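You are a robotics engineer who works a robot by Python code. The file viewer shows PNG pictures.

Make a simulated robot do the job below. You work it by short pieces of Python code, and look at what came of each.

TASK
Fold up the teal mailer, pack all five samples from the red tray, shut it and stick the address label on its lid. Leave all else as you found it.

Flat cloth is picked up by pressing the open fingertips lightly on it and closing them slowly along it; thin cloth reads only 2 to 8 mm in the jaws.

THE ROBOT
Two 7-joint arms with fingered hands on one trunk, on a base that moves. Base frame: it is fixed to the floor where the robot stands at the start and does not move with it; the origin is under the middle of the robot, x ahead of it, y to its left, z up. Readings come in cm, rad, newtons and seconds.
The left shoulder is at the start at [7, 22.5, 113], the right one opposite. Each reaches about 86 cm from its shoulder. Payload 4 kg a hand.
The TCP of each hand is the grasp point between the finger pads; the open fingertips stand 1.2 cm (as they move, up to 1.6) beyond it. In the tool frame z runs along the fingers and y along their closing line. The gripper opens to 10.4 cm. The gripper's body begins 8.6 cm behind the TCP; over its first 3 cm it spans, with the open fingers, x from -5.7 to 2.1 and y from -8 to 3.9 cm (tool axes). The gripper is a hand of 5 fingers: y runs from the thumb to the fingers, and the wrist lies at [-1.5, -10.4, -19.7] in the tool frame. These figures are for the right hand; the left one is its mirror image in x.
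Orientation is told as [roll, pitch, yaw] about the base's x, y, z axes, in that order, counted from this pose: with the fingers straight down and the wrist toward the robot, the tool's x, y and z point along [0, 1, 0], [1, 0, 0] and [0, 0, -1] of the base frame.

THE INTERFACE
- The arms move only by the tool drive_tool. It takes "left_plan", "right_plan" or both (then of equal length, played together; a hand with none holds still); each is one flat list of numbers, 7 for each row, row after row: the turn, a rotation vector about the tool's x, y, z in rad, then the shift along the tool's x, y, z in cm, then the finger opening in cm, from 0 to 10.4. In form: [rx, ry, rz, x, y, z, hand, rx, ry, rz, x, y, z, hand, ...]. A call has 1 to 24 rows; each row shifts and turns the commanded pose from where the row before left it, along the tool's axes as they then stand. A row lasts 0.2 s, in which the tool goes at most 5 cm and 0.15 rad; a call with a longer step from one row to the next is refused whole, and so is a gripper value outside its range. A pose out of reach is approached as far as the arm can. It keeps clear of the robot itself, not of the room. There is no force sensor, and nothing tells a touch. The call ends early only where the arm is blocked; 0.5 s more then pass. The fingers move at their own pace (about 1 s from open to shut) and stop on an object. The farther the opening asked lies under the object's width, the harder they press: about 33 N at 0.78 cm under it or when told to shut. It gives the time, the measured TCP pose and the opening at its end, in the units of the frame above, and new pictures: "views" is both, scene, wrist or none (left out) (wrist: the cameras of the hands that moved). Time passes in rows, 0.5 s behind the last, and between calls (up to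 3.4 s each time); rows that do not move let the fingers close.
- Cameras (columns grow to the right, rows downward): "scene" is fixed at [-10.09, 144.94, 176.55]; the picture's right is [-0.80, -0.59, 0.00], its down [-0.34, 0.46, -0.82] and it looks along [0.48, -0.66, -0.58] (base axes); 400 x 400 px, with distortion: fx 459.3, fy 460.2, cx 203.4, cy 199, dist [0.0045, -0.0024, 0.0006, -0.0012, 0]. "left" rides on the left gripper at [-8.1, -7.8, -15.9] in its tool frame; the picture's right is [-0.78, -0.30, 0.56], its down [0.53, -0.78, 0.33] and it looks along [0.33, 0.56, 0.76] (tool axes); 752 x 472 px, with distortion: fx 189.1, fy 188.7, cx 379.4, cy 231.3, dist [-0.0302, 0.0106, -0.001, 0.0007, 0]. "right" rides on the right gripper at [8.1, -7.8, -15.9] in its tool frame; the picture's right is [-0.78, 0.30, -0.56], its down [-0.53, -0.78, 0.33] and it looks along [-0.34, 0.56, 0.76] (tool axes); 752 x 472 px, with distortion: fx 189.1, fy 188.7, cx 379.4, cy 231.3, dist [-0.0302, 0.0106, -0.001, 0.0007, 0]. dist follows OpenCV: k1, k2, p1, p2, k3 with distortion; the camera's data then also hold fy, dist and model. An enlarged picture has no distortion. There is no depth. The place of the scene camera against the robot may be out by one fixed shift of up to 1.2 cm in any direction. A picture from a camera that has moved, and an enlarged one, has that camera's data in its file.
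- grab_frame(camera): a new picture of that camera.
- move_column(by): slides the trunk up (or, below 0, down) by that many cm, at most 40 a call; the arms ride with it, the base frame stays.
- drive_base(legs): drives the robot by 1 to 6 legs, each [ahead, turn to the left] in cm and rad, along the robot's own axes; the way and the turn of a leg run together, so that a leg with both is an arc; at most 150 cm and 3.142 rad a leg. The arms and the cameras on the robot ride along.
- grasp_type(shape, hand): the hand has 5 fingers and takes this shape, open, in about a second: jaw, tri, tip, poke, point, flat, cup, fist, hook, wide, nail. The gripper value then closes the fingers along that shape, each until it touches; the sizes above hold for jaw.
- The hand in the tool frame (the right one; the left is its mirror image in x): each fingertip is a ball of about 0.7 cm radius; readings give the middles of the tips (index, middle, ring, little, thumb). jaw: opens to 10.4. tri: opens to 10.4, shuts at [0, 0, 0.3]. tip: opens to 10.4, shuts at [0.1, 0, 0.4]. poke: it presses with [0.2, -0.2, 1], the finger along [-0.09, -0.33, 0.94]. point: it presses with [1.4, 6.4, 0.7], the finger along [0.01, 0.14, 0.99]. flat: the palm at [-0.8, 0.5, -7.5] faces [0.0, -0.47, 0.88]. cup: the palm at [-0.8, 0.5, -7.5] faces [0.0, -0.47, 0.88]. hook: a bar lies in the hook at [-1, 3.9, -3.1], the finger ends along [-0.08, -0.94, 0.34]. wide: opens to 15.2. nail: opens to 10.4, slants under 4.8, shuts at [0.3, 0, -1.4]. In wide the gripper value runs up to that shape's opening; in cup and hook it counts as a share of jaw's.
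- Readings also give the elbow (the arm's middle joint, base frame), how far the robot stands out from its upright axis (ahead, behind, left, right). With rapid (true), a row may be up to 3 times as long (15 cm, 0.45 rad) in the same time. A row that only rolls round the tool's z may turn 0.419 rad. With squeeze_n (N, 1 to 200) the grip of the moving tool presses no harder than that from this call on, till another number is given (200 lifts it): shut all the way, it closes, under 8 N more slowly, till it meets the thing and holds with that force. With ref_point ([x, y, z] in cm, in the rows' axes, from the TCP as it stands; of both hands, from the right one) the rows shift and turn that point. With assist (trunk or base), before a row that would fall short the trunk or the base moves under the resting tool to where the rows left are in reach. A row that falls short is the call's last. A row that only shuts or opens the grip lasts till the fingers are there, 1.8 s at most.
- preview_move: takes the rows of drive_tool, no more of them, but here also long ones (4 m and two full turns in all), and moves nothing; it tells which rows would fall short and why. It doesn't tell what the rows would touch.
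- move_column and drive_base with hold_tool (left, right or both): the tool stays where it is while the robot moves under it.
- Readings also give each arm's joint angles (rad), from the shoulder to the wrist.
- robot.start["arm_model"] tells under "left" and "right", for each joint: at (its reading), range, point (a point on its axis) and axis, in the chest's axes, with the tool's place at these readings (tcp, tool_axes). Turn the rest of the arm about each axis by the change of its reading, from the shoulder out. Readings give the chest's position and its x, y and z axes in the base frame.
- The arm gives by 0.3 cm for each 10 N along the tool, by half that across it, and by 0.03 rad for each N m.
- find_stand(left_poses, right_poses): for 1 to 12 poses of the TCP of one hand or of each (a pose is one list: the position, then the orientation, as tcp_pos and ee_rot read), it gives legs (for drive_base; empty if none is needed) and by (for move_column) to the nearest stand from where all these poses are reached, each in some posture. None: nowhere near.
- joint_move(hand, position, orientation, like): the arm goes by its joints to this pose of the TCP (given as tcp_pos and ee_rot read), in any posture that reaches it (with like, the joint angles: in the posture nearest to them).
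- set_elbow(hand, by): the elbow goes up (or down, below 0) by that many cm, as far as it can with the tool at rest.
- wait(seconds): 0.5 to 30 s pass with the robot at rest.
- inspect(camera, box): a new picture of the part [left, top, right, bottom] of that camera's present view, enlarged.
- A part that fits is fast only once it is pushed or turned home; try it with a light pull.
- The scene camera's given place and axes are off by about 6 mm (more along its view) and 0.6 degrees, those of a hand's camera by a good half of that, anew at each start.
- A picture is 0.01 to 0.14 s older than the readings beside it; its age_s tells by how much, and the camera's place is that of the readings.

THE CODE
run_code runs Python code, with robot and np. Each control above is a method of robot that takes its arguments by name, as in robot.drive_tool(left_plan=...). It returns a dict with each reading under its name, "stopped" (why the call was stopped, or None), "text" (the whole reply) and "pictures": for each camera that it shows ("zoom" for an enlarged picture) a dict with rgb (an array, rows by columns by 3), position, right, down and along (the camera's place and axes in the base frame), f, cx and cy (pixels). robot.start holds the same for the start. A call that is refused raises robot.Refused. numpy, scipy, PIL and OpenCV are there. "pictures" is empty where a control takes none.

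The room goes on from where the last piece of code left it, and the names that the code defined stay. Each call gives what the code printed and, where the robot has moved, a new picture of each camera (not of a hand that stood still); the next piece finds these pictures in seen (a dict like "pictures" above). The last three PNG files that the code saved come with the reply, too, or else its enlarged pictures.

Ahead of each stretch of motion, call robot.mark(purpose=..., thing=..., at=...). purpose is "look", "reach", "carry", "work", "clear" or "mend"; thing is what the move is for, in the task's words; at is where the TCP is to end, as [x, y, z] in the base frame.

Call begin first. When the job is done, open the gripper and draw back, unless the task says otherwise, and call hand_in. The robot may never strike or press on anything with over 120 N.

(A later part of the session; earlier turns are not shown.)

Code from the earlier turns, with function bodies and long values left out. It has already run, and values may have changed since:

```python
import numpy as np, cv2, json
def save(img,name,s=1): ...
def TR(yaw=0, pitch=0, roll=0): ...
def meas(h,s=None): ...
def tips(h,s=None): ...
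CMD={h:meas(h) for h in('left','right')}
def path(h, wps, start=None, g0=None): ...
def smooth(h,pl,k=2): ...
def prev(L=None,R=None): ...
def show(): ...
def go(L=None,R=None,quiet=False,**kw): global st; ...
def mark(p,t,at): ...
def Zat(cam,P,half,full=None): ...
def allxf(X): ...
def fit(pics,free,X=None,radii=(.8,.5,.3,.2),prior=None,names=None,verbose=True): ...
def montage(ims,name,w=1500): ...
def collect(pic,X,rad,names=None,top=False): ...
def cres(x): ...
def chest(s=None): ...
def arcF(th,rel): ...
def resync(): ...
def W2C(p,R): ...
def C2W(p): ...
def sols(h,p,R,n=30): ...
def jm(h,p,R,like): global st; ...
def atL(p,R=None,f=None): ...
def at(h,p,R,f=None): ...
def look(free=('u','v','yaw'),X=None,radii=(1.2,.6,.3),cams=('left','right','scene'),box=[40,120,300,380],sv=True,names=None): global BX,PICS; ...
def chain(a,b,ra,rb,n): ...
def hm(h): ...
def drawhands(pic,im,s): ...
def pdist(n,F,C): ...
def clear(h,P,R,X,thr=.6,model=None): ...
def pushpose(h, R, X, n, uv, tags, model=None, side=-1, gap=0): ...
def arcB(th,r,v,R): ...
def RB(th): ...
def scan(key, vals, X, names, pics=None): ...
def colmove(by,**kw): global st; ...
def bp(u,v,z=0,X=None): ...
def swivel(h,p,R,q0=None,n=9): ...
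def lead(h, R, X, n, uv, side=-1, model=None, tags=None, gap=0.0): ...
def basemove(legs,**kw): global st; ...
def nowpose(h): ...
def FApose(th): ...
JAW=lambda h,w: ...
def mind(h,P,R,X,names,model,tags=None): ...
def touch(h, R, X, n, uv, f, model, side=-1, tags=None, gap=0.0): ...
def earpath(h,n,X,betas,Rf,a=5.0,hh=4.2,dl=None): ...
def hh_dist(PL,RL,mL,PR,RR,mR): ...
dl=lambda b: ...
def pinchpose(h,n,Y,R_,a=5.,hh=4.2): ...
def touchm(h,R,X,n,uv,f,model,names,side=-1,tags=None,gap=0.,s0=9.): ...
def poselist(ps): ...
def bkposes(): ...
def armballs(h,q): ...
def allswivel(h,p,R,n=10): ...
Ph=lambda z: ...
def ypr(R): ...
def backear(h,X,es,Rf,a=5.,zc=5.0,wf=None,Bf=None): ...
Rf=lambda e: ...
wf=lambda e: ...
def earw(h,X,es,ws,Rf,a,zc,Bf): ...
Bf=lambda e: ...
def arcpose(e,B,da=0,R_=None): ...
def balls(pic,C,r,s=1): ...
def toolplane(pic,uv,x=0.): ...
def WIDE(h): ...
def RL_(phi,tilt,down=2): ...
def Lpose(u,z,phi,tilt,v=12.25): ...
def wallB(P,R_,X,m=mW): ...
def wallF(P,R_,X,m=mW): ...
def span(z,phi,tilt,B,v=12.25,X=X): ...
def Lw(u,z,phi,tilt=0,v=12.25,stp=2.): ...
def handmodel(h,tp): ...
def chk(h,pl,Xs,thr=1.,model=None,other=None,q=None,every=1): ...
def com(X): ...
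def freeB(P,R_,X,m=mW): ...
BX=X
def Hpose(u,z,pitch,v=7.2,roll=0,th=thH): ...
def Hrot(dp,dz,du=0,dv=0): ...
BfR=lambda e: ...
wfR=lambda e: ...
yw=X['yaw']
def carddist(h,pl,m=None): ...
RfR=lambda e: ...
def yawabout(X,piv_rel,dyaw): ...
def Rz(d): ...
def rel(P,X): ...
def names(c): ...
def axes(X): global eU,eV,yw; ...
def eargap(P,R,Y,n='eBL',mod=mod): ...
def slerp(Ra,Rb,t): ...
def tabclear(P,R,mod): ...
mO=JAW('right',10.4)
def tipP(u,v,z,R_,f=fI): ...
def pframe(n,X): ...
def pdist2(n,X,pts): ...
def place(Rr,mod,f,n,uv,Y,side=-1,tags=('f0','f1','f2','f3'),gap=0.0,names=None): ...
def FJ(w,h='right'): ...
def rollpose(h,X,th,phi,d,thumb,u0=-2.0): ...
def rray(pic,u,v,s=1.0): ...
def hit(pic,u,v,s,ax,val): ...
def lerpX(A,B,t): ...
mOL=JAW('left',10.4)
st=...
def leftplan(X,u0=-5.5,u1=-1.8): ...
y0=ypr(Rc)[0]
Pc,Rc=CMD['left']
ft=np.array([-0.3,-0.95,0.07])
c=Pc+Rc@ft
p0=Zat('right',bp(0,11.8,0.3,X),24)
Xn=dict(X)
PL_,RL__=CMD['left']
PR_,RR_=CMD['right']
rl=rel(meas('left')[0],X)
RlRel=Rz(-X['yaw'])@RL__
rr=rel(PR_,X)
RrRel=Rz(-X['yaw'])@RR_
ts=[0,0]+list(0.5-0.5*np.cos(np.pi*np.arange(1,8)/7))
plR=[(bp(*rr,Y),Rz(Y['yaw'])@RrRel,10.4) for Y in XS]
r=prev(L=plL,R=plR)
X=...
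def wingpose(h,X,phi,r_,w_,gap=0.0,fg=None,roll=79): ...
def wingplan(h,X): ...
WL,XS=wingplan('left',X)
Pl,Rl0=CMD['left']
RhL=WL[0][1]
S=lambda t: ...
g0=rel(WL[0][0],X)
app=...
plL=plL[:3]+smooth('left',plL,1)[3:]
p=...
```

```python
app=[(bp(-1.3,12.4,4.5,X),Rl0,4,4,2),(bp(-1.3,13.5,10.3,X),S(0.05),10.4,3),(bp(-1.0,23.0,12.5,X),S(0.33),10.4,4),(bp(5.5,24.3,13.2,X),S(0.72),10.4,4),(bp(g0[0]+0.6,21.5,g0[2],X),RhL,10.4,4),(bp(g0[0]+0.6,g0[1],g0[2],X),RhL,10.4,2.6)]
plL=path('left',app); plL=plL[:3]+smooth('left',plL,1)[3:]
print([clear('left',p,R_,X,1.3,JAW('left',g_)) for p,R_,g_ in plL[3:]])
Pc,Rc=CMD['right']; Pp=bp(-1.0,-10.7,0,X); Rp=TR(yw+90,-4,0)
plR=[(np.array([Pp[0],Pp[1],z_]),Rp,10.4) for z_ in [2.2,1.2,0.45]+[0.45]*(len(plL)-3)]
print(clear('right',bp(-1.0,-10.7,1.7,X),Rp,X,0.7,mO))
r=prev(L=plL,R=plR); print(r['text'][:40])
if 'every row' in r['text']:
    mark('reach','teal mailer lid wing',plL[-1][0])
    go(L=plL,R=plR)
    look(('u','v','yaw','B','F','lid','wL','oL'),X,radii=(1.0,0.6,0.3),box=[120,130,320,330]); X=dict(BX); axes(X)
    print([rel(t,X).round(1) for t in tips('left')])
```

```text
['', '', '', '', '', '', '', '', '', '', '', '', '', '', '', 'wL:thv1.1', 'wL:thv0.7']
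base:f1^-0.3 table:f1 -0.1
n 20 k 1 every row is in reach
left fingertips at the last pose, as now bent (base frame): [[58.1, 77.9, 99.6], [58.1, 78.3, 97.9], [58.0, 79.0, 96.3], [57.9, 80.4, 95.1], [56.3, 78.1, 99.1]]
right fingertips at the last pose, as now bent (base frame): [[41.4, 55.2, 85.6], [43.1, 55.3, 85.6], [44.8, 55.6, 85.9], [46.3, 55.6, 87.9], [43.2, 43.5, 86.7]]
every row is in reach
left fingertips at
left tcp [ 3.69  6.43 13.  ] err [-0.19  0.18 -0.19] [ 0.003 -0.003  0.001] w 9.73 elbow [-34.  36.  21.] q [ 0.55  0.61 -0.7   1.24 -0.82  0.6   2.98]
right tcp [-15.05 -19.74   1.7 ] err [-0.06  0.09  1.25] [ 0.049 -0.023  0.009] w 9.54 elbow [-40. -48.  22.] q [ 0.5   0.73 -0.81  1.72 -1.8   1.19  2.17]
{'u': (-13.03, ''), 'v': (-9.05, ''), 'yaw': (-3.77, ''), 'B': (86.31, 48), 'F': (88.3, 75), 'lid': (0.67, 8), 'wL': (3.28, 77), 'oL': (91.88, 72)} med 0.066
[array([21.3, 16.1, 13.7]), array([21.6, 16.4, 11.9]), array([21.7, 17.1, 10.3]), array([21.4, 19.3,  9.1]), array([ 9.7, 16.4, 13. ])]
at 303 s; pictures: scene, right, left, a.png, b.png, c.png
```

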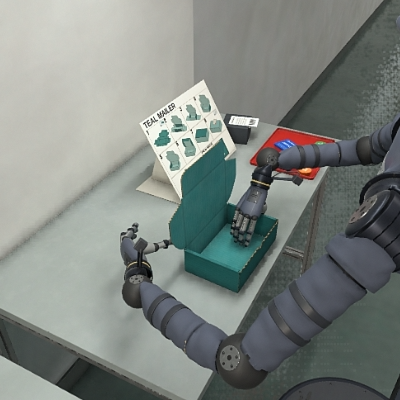

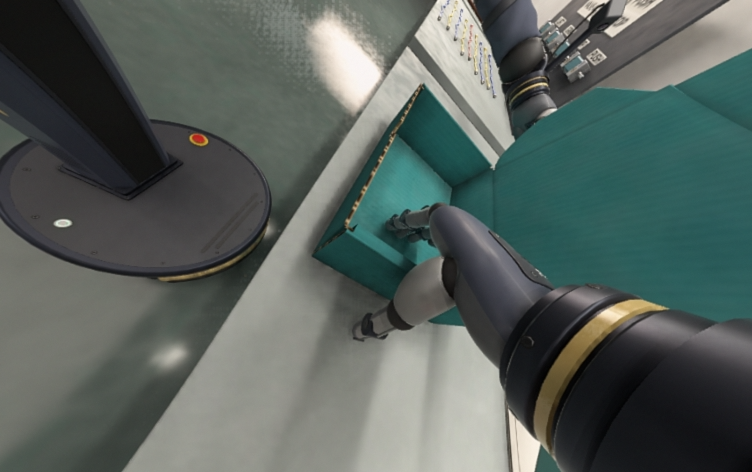

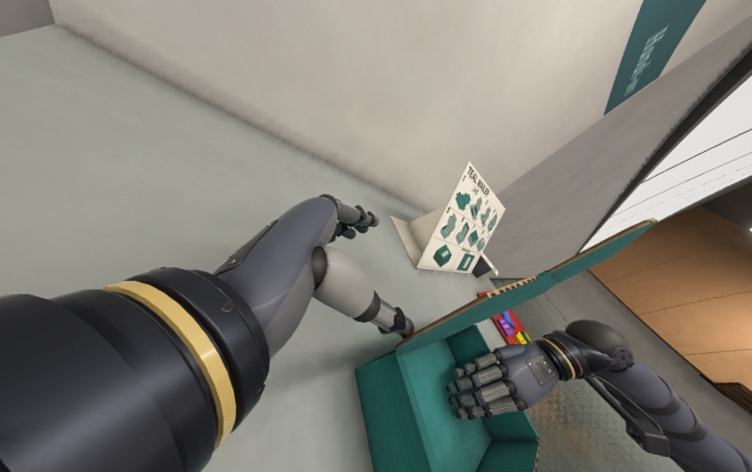

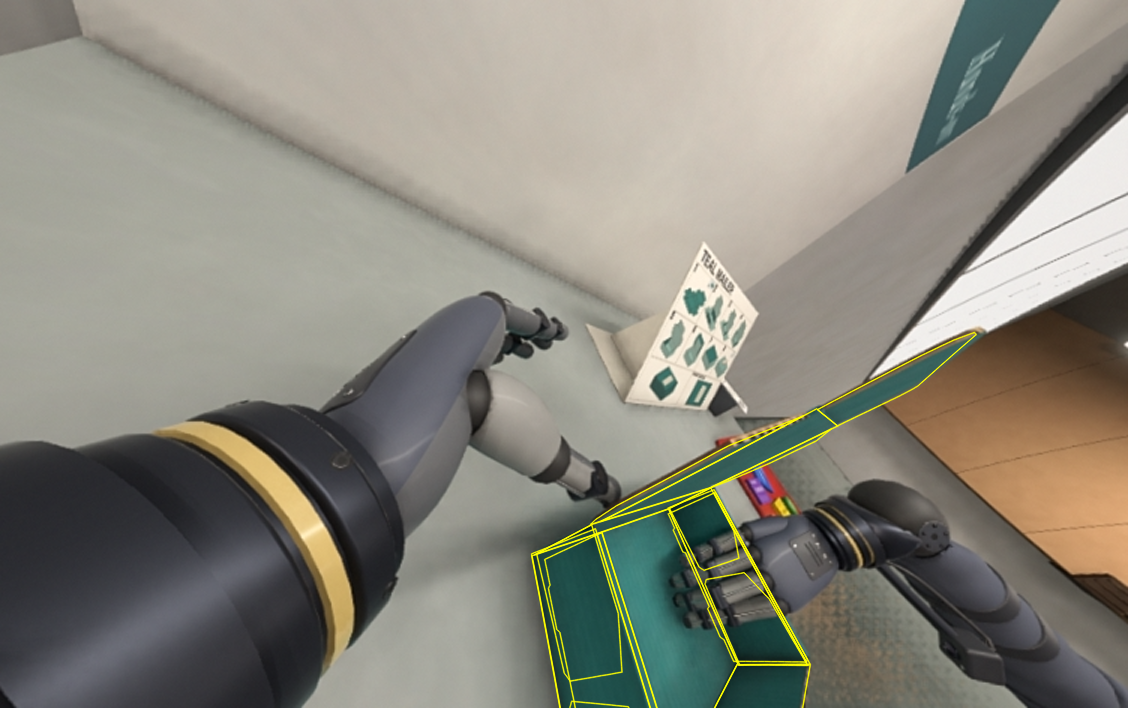

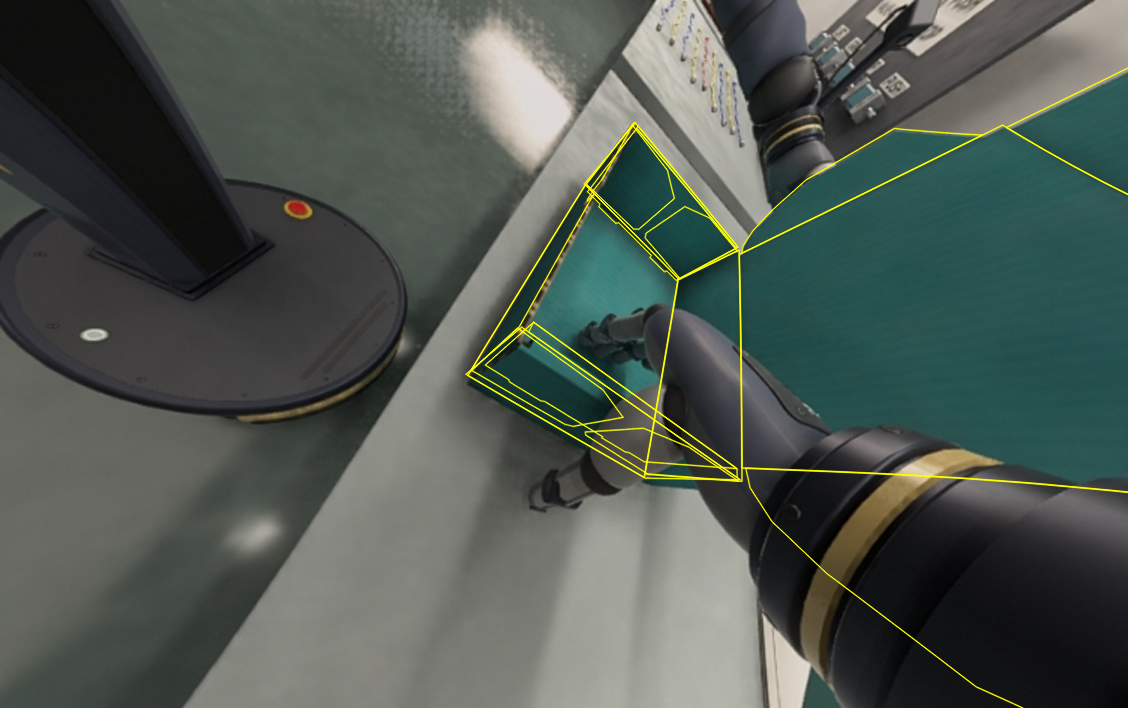

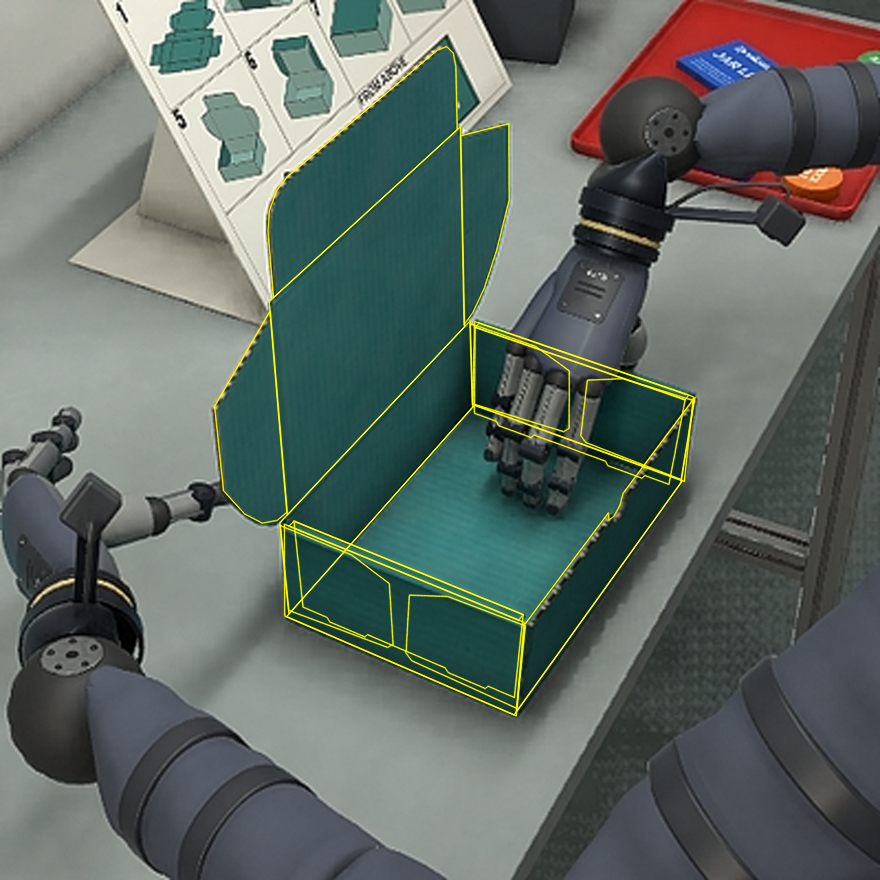

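```python
X['wL']=0.6
WL,XS=wingplan('left',X)
plL=path('left',[(w_[0],w_[1],10.4,1.7) for w_ in WL[:6]]); print(len(plL))
r=prev(L=plL); print(r['text'][:40])
if 'every row' in r['text']:
    mark('work','teal mailer lid wing',WL[-1][0])
    go(L=plL)
    Xg=dict(X);Xg['wL']=100
    look(('u','v','yaw','lid','wL'),Xg,radii=(1.5,0.8,0.4),box=[120,130,320,330]); X=dict(BX); axes(X)
    print(st['left_fingertips'],[rel(t,X).round(1) for t in tips('left')])
```

```text
6
n 6 k 1 every row is in reach
left fingertips at the last pose, as now bent (base frame): [[57.9, 73.5, 100.8], [58.1, 73.8, 99.1], [58.1, 74.5, 97.5], [57.6, 76.6, 96.4], [46.2, 72.7, 100.3]]
every row is in reach
left fingertips at
left tcp [-1.67  2.5  14.11] err [-0.03  0.27 -0.36] [ 0.011 -0.002 -0.006] w 9.94 elbow [-35.  40.  24.] q [ 0.61  0.78 -1.02  1.53 -0.49  0.31  2.82]
right tcp [-15.02 -19.74   1.68] err [-0.03  0.09  1.23] [ 0.049 -0.023  0.009] w 9.54 elbow [-40. -48.  22.] q [ 0.5   0.73 -0.8   1.73 -1.8   1.19  2.17]
{'u': (-13.04, ''), 'v': (-9.04, ''), 'yaw': (-3.82, ''), 'lid': (3.61, 16), 'wL': (93.53, 17)} med 0.086
[[-0.71, 5.65, 0.31], [1.1, 5.93, 0.37], [2.79, 6.06, 0.0], [4.36, 5.71, -1.89], [0.07, -6.07, 0.15]] [array([16.2, 11.8, 14.7]), array([16.5, 12.1, 13. ]), array([16.6, 12.8, 11.4]), array([16.3, 15. , 10.2]), array([ 4.5, 12.2, 14. ])]
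at 306 s; pictures: scene, left, a.png, b.png, c.png
```

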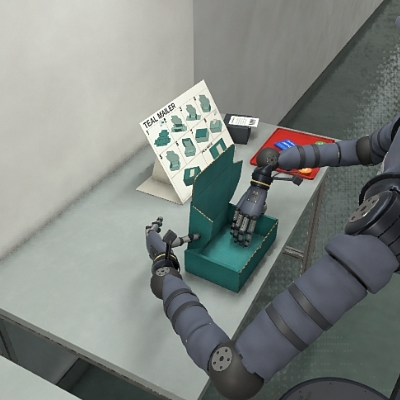

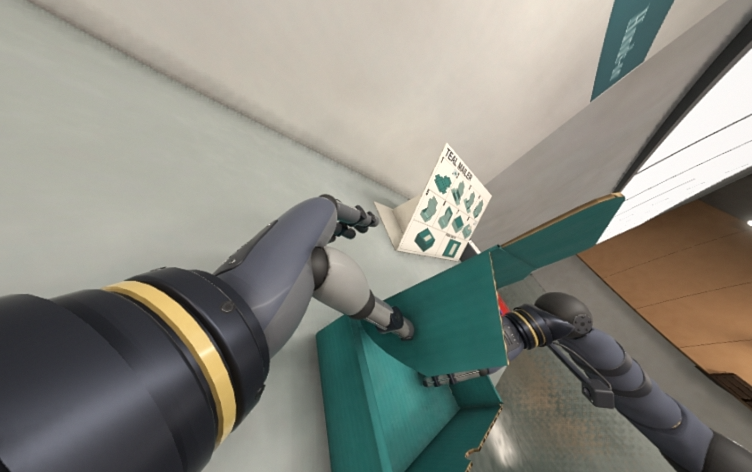

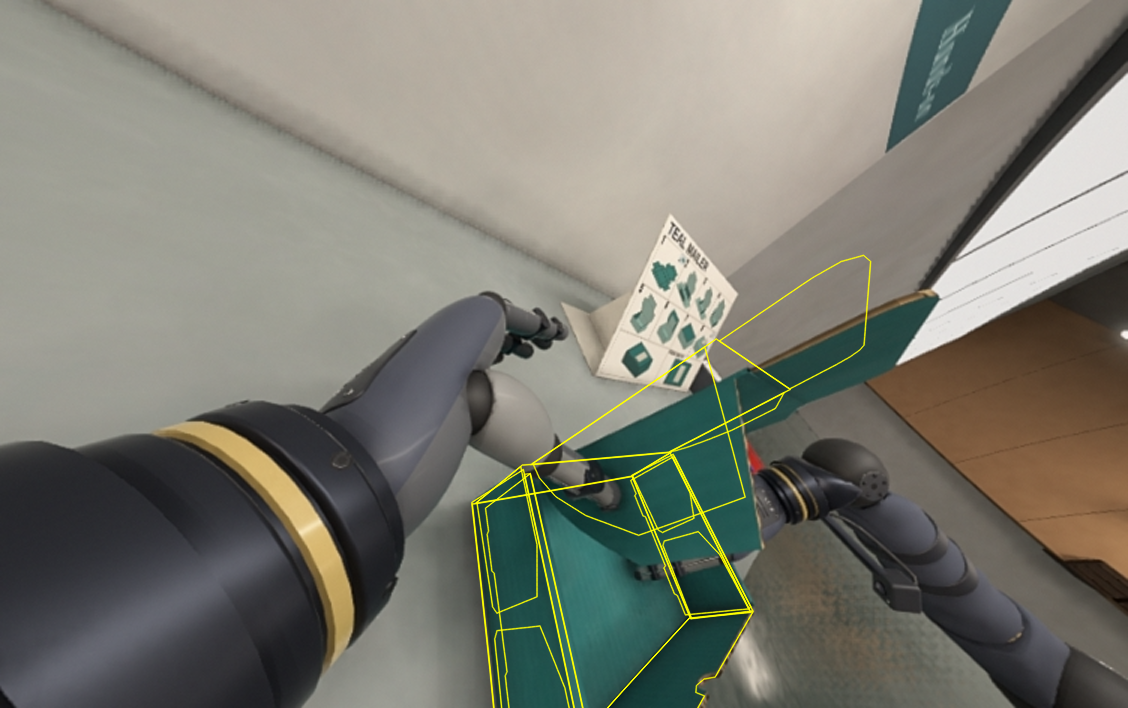

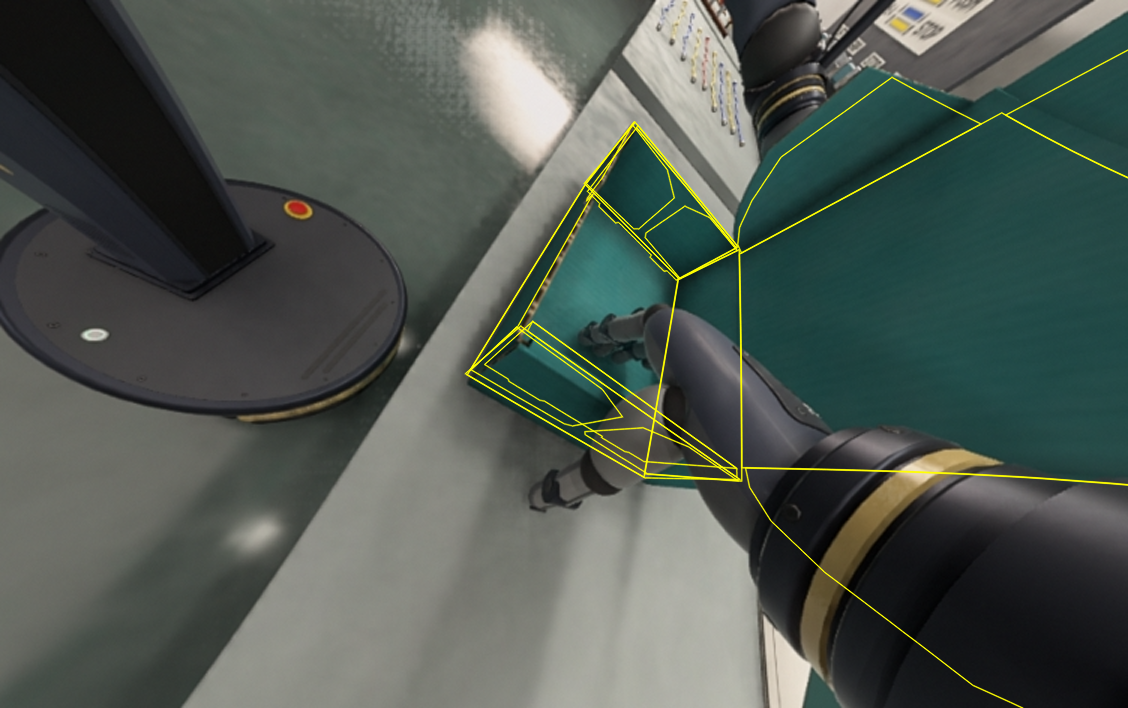

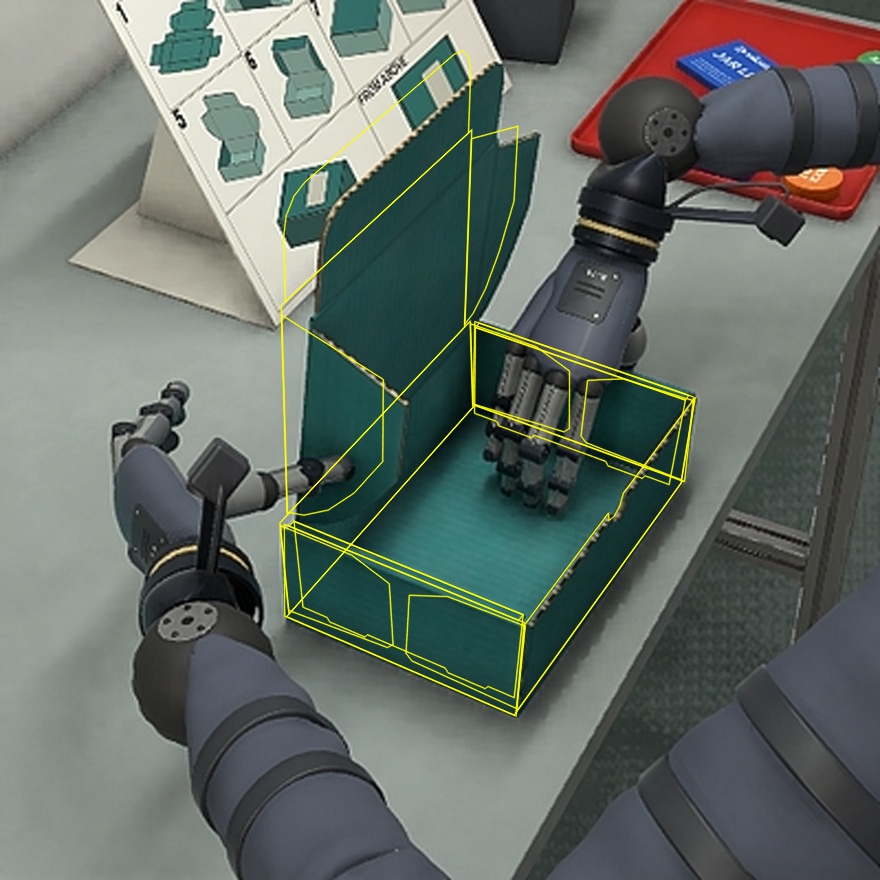

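```python
Xg=dict(X);Xg.update(wL=100,lid=9,B=90)
look(('u','v','yaw','B','lid','wL','wR'),Xg,radii=(1.8,1.0,0.5,0.3),box=[120,130,320,330]); X=dict(BX); axes(X)
print([rel(t,X).round(1) for t in tips('left')])
o,ex,ey,ez=pframe('wL',X); print((tips('left')[4]-o)@np.c_[ex,ey,ez]-[15.61,11.42,0])
print(clear('right',*meas('right'),X,2.0))
```

```text
{'u': (-13.04, ''), 'v': (-9.06, ''), 'yaw': (-3.96, ''), 'B': (90.64, 14), 'lid': (1.05, 69), 'wL': (93.25, 77), 'wR': (0.82, 51)} med 0.064
[array([16.2, 11.9, 14.7]), array([16.5, 12.2, 13. ]), array([16.6, 12.9, 11.4]), array([16.3, 15. , 10.2]), array([ 4.5, 12.2, 14. ])]
[ 6.41   3.3   -0.967]
base:f1^0.1 eFR:thv1.6 oR:thv1.2 sR:thv1.2 iR:th^1.7 table:f1 0.2
at 308 s; pictures: a.png, b.png, c.png
```

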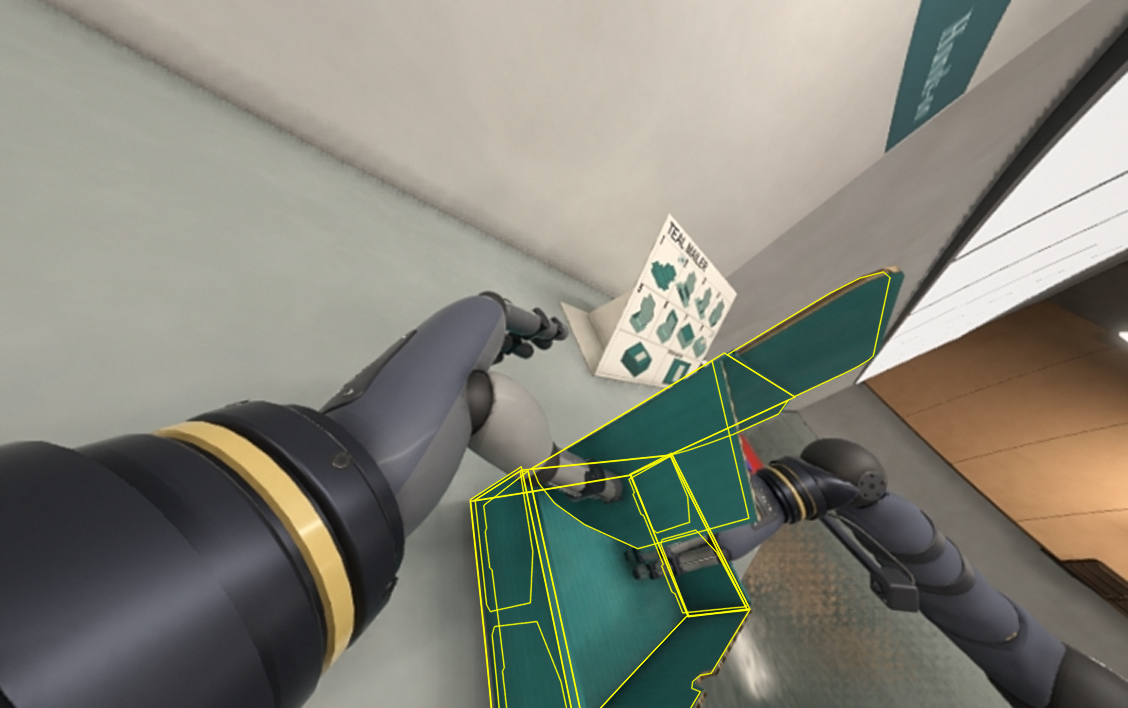

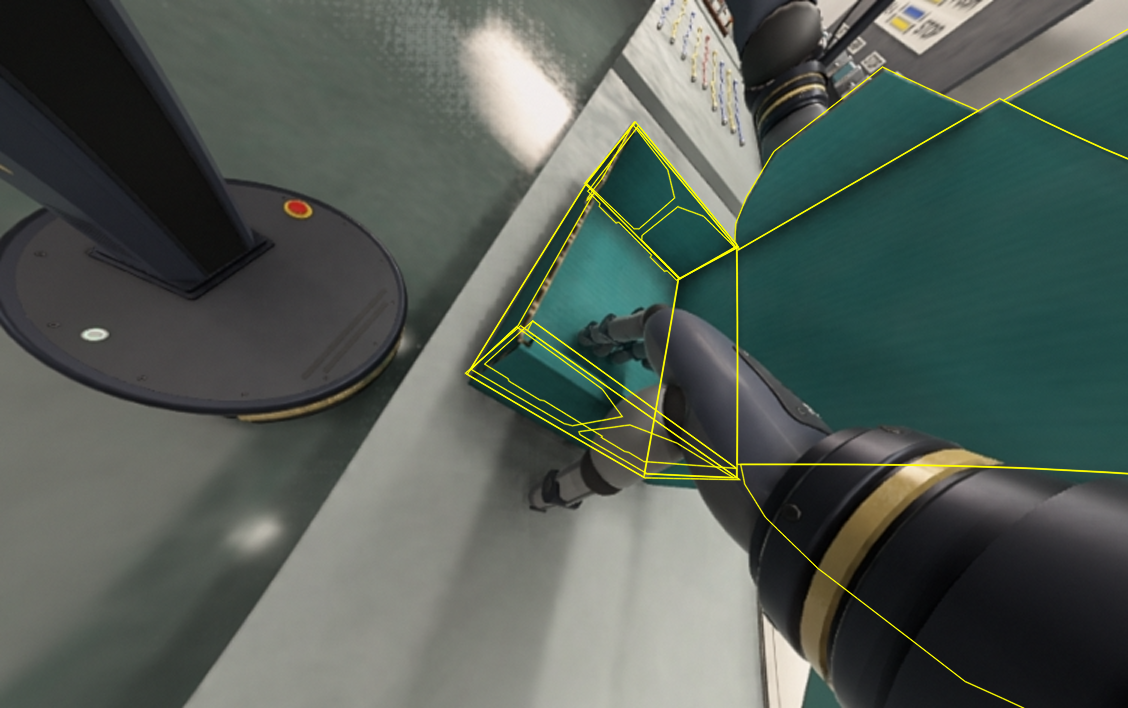

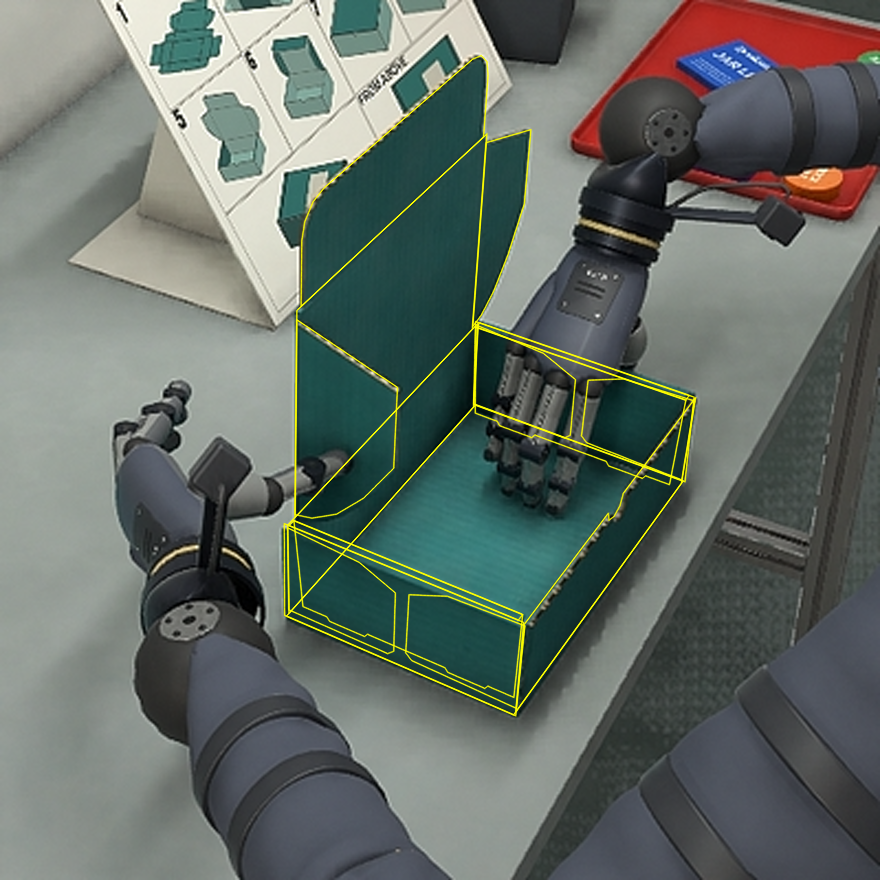

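```python
Y0=dict(X);Y0['B']=90;Y0['lid']=0.5
W2=[]
for ph,r_,w_,fg,nr in ((103,6.5,3.7,None,1),(114,6.5,3.9,5.5,1),(126,6.5,4.0,3.0,2),(138,6.5,4.1,0.9,2),(151,6.5,4.1,0.15,2),(163,6.5,4.1,0.0,2)):
    Pp,Rr,w,Y=wingpose('left',Y0,ph,r_,w_,fg=fg); W2.append((Pp+np.array([0,-0.2,0.2]),Rr,w,1.7,nr)); print(rel(Pp,X).round(1),round(w,1))
plL=path('left',W2); print(len(plL))
r=prev(L=plL); print(r['text'][:40])
if 'every row' in r['text']:
    go(L=plL)
    Xg=dict(Y0);Xg['wL']=162
    look(('B','lid','wL'),Xg,radii=(1.5,0.8,0.4),box=[140,150,280,290]); X=dict(BX); axes(X)
    print(st['left_fingertips'],[rel(t,X).round(1) for t in tips('left')])
```

```text
[10.2 11.9 14.2] 10.4
[ 9.4 11.1 14.2] 9.0
[ 8.2 10.2 14.2] 6.3
[ 7.3  9.4 14.2] 3.9
[ 7.3  8.7 14.2] 2.6
[ 7.6  8.1 14.2] 1.7
10
n 10 k 1 every row is in reach
left fingertips at the last pose, as now bent (base frame): [[55.3, 69.1, 100.7], [55.5, 69.4, 99.0], [55.5, 70.1, 97.5], [55.0, 72.2, 96.4], [43.9, 68.4, 100.3]]
every row is in reach
left fingertips at
left tcp [-5.   -1.61 14.3 ] err [-0.06  0.06 -0.15] [ 0.01  0.   -0.  ] w 3.9 elbow [-35.  40.  24.] q [ 0.6   0.77 -1.1   1.66 -0.39  0.15  2.71]
right tcp [-15.04 -19.79   1.66] err [-0.05  0.04  1.21] [ 0.047 -0.024  0.005] w 9.53 elbow [-40. -47.  23.] q [ 0.5   0.73 -0.81  1.72 -1.8   1.18  2.17]
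{'B': (89.21, 35), 'lid': (-0.16, 40), 'wL': (163.25, 39)} med 0.081
[[-0.64, 2.3, 0.29], [1.02, 2.71, 0.33], [2.76, 2.31, 0.02], [4.33, 2.55, -1.24], [-0.13, -2.39, 0.2]] [array([ 9.8,  7.6, 14.9]), array([10.2,  7.9, 13.2]), array([ 9.8,  8.5, 11.6]), array([10.1, 10.1, 10.3]), array([ 5.1,  7.8, 14.4])]
at 313 s; pictures: scene, left, a.png, b.png, c.png
```

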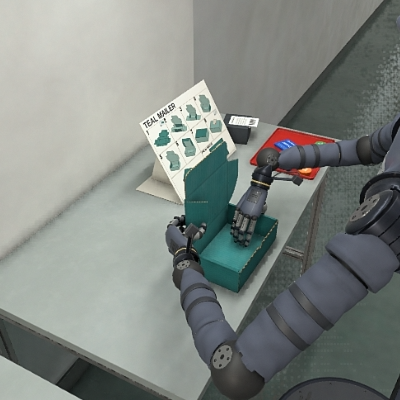

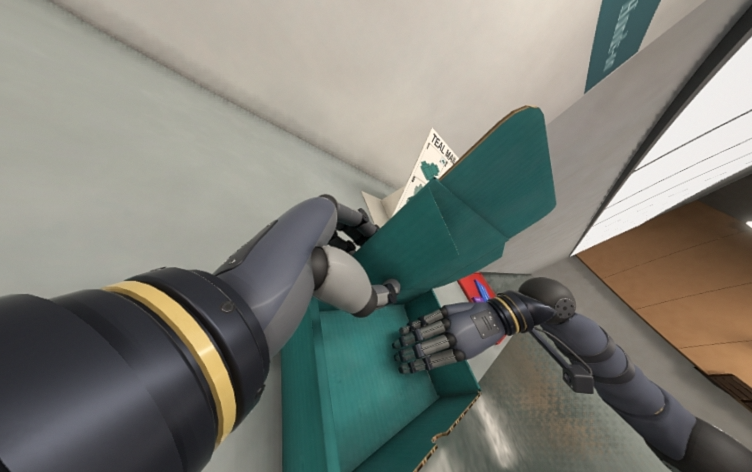

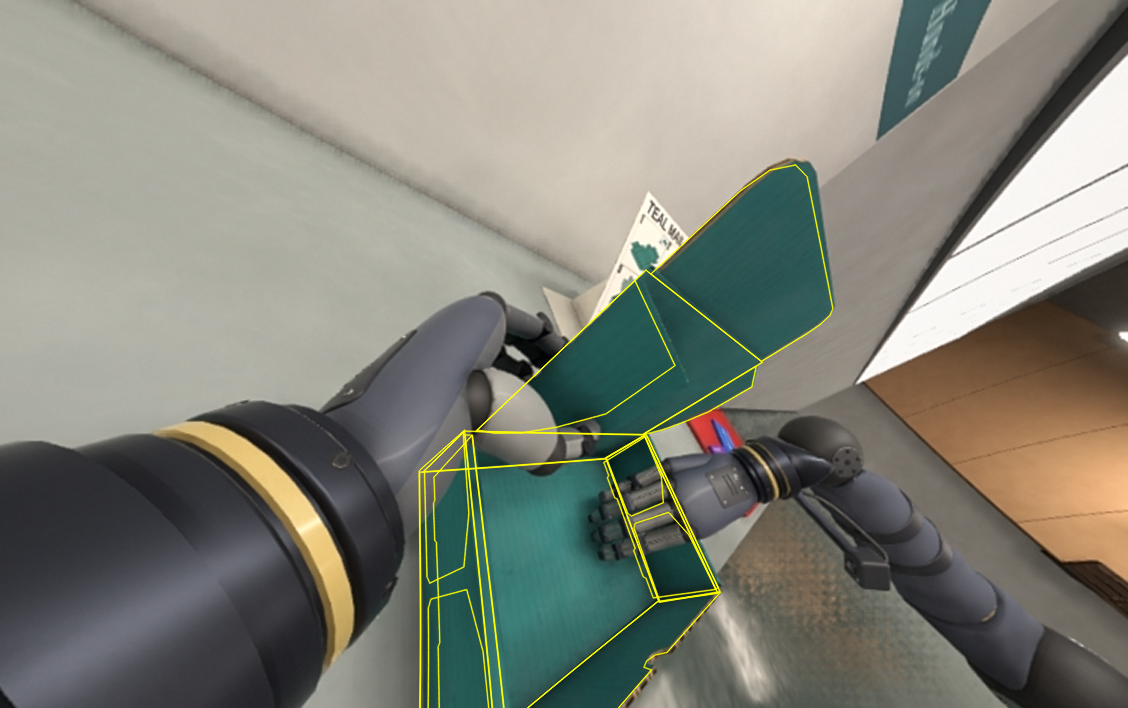

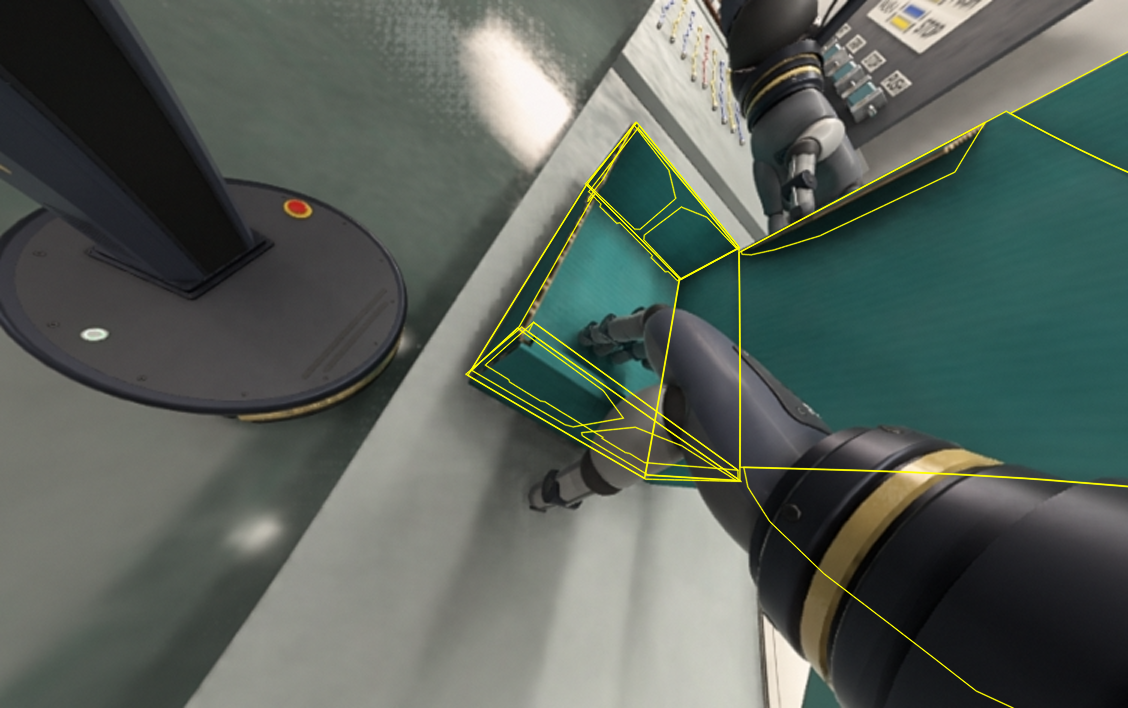

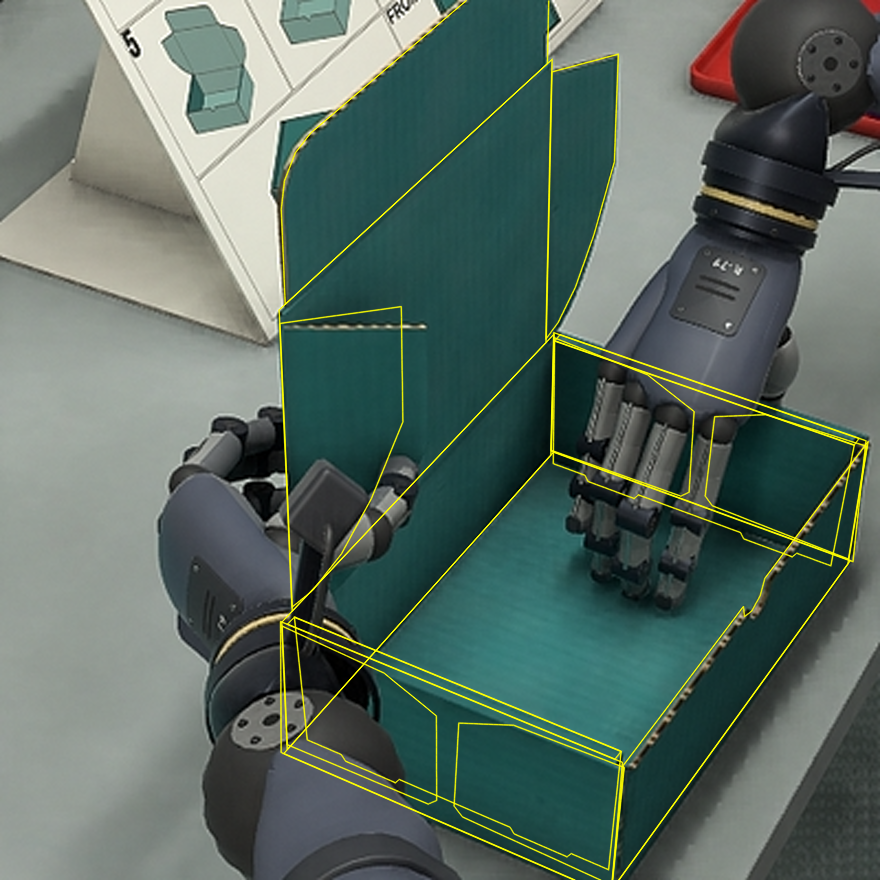

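```python
st=robot.wait(seconds=0.5); show()
Xg=dict(X);Xg['wL']=148
look(('B','lid','wL'),Xg,radii=(1.2,0.7,0.3),box=[140,150,280,290]); X=dict(BX); axes(X)
print(st['left_fingertips'],[rel(t,X).round(1) for t in tips('left')])
print(clear('left',*meas('left'),X,1.0,handmodel('left',st['left_fingertips'])))
```

```text
left tcp [-4.7  -1.56 14.26] err [ 0.23  0.12 -0.19] [0.01  0.    0.001] w 1.41 elbow [-35.  40.  24.] q [ 0.6   0.77 -1.1   1.66 -0.39  0.15  2.71]
right tcp [-15.03 -19.75   1.68] err [-0.04  0.08  1.23] [ 0.049 -0.022  0.007] w 9.54 elbow [-40. -47.  23.] q [ 0.5   0.73 -0.81  1.72 -1.8   1.18  2.17]
{'B': (88.61, 33), 'lid': (3.03, 50), 'wL': (148.36, 39)} med 0.072
[[-0.55, 1.14, 0.36], [1.14, 1.28, 0.23], [2.68, 1.31, -0.01], [4.28, 1.23, -1.22], [-0.15, -0.8, 0.07]] [array([ 8.9,  7.6, 14.7]), array([ 9.1,  8.1, 13.1]), array([ 9.1,  8.6, 11.6]), array([ 9. , 10.1, 10.3]), array([ 7. ,  8. , 14.4])]
lid:f3v-0.1 wL:thv-0.7
at 316 s; pictures: scene, left, a.png, b.png, c.png
```

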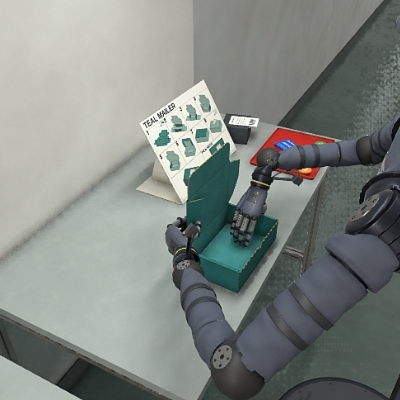

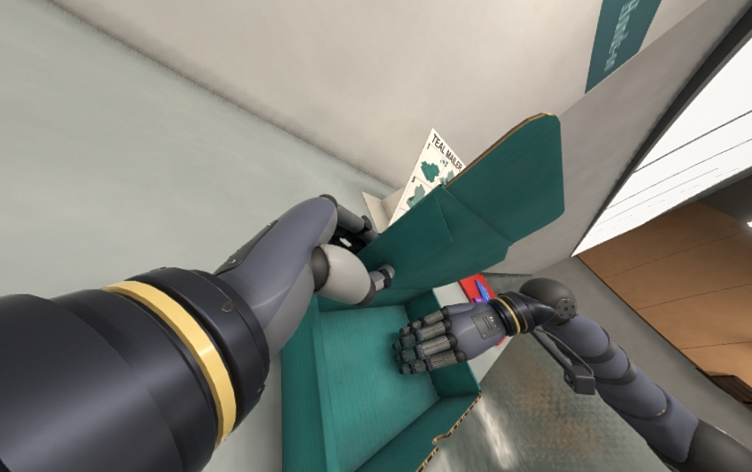

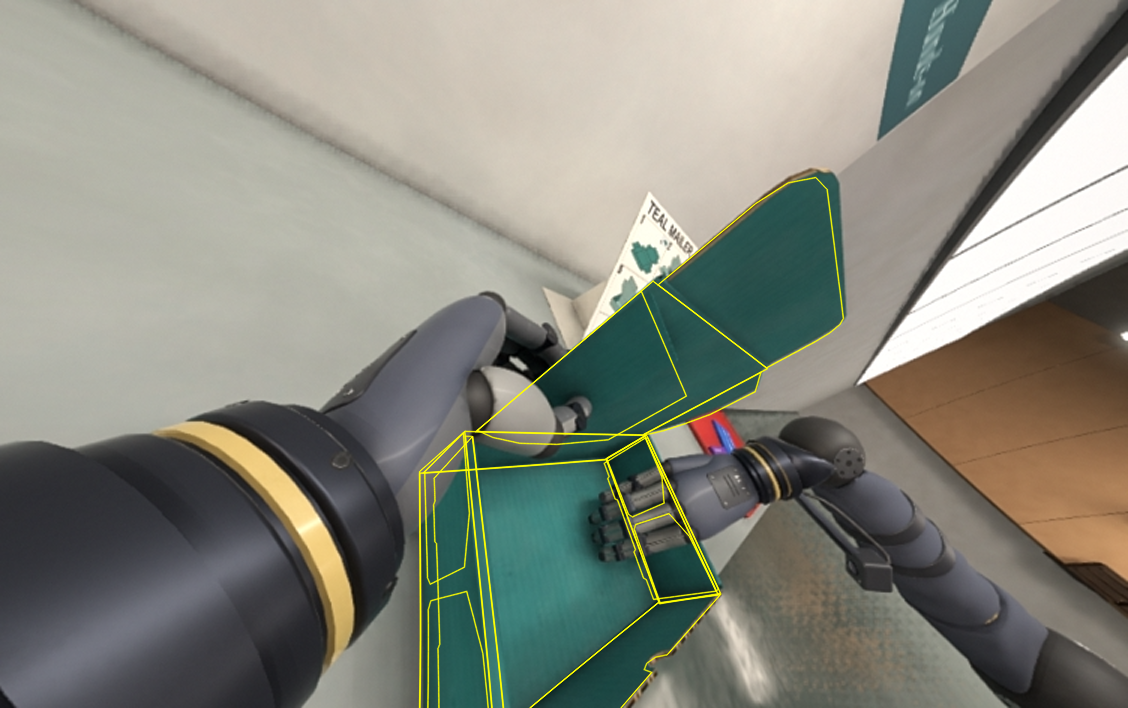

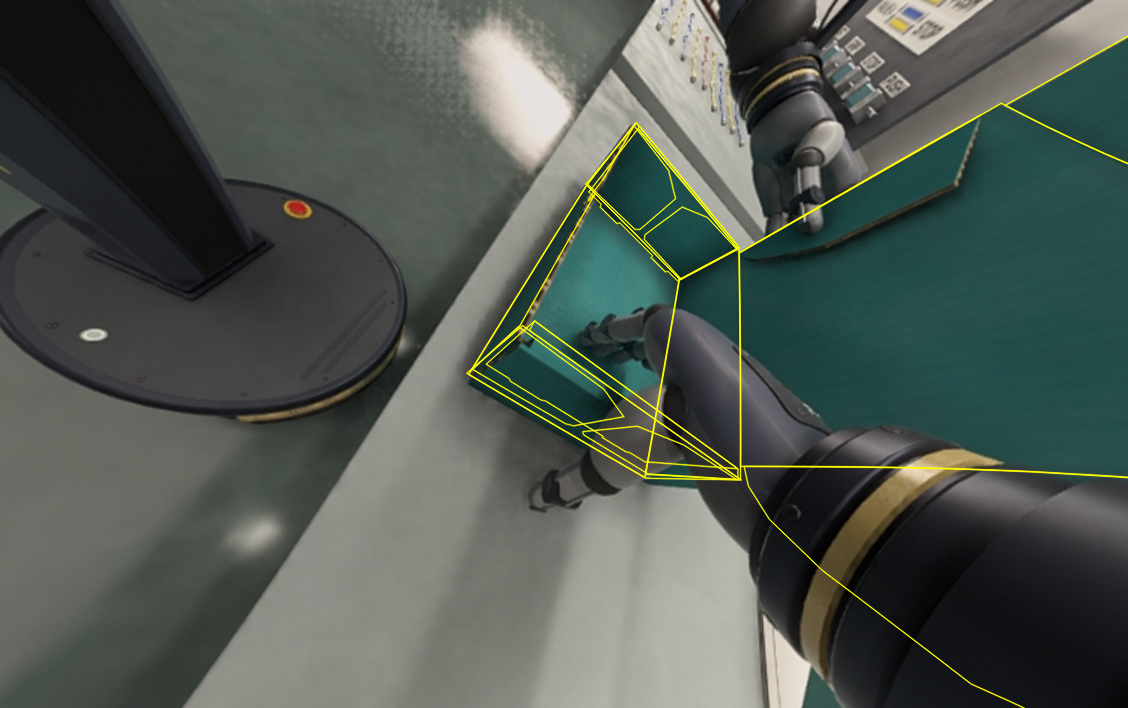

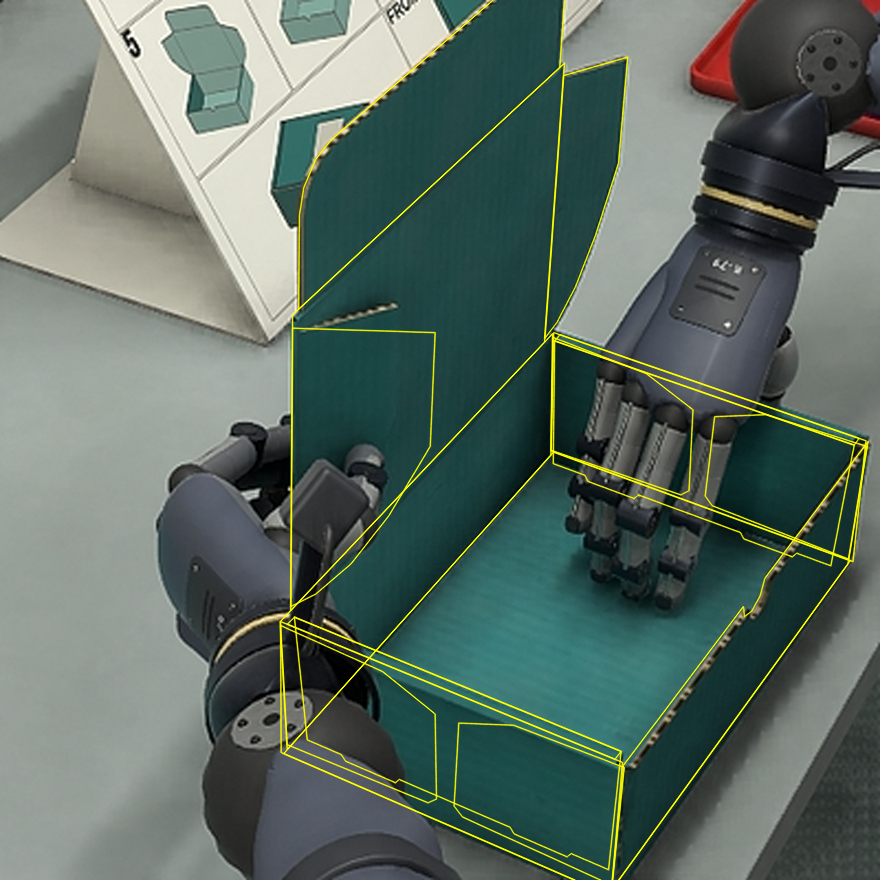

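```python
Y0=dict(X);Y0['B']=89;Y0['lid']=1.0
W2=[]
for ph,r_,w_,fg,nr in ((158,6.5,3.9,0.15,2),(145,6.5,4.0,0.5,1),(133,6.5,4.0,1.7,1),(121,6.5,4.0,3.6,2),(110,6.5,4.0,None,2),(97,6.5,4.0,None,1),(82,6.5,4.0,None,1)):
    Pp,Rr,w,Y=wingpose('left',Y0,ph,r_,w_,fg=fg); W2.append((Pp,Rr,w,1.7,nr)); print(rel(Pp,X).round(1),round(w,1))
RpL=TR(yw-90,-4,0); S=lambda t: slerp(Rr,RpL,t); Yw=dict(Y0);Yw['wL']=95
app=[(bp(8,15.5,14,X),Rr,10.4,3),(bp(-2,17,13.2,X),S(0.25),10.4,4),(bp(-5,15,12.2,X),S(0.65),10.4,4),(bp(-4.6,12,10.2,X),S(0.95),10.4,4),(bp(-4.4,10.7,5,X),RpL,10.4,3),(bp(-4.4,10.6,2.8,X),RpL,10.4,2.5)]
pl1=path('left',W2); pl2=path('left',W2+app)
pl2=pl1+smooth('left',pl2,1)[len(pl1):]
for p,R_,g_ in pl2[len(pl1):]: print(rel(p,X).round(1),round(g_,1),clear('left',p,R_,Yw,1.3,mOL))
print(len(pl2),prev(L=pl2)['text'][:200])
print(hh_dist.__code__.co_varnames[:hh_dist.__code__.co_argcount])
```

```text
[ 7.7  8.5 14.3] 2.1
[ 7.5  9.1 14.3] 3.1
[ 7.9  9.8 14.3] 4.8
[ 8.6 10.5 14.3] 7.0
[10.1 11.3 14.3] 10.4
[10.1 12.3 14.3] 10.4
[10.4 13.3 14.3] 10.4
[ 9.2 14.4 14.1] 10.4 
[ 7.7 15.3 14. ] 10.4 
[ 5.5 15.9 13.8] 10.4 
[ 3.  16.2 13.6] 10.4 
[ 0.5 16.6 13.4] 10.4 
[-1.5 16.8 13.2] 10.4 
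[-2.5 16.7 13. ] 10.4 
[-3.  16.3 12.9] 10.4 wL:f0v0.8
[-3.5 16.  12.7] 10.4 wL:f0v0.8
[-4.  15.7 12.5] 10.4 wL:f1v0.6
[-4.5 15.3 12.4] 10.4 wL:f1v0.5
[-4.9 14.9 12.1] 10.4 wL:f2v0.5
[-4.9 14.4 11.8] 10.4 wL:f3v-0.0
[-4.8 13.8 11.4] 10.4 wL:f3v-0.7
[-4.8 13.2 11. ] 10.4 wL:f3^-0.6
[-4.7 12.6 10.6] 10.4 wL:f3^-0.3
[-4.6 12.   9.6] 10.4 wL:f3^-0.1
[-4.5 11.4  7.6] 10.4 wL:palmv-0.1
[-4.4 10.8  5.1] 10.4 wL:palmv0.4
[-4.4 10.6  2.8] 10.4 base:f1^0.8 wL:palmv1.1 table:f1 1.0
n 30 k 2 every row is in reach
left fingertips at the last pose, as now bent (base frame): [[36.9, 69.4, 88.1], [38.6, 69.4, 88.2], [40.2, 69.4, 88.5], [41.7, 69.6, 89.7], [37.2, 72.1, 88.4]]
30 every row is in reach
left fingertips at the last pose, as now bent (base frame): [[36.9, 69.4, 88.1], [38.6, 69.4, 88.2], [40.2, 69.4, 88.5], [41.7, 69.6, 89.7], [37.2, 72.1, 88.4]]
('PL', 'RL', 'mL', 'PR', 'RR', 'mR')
at 318 s; pictures: scene
```

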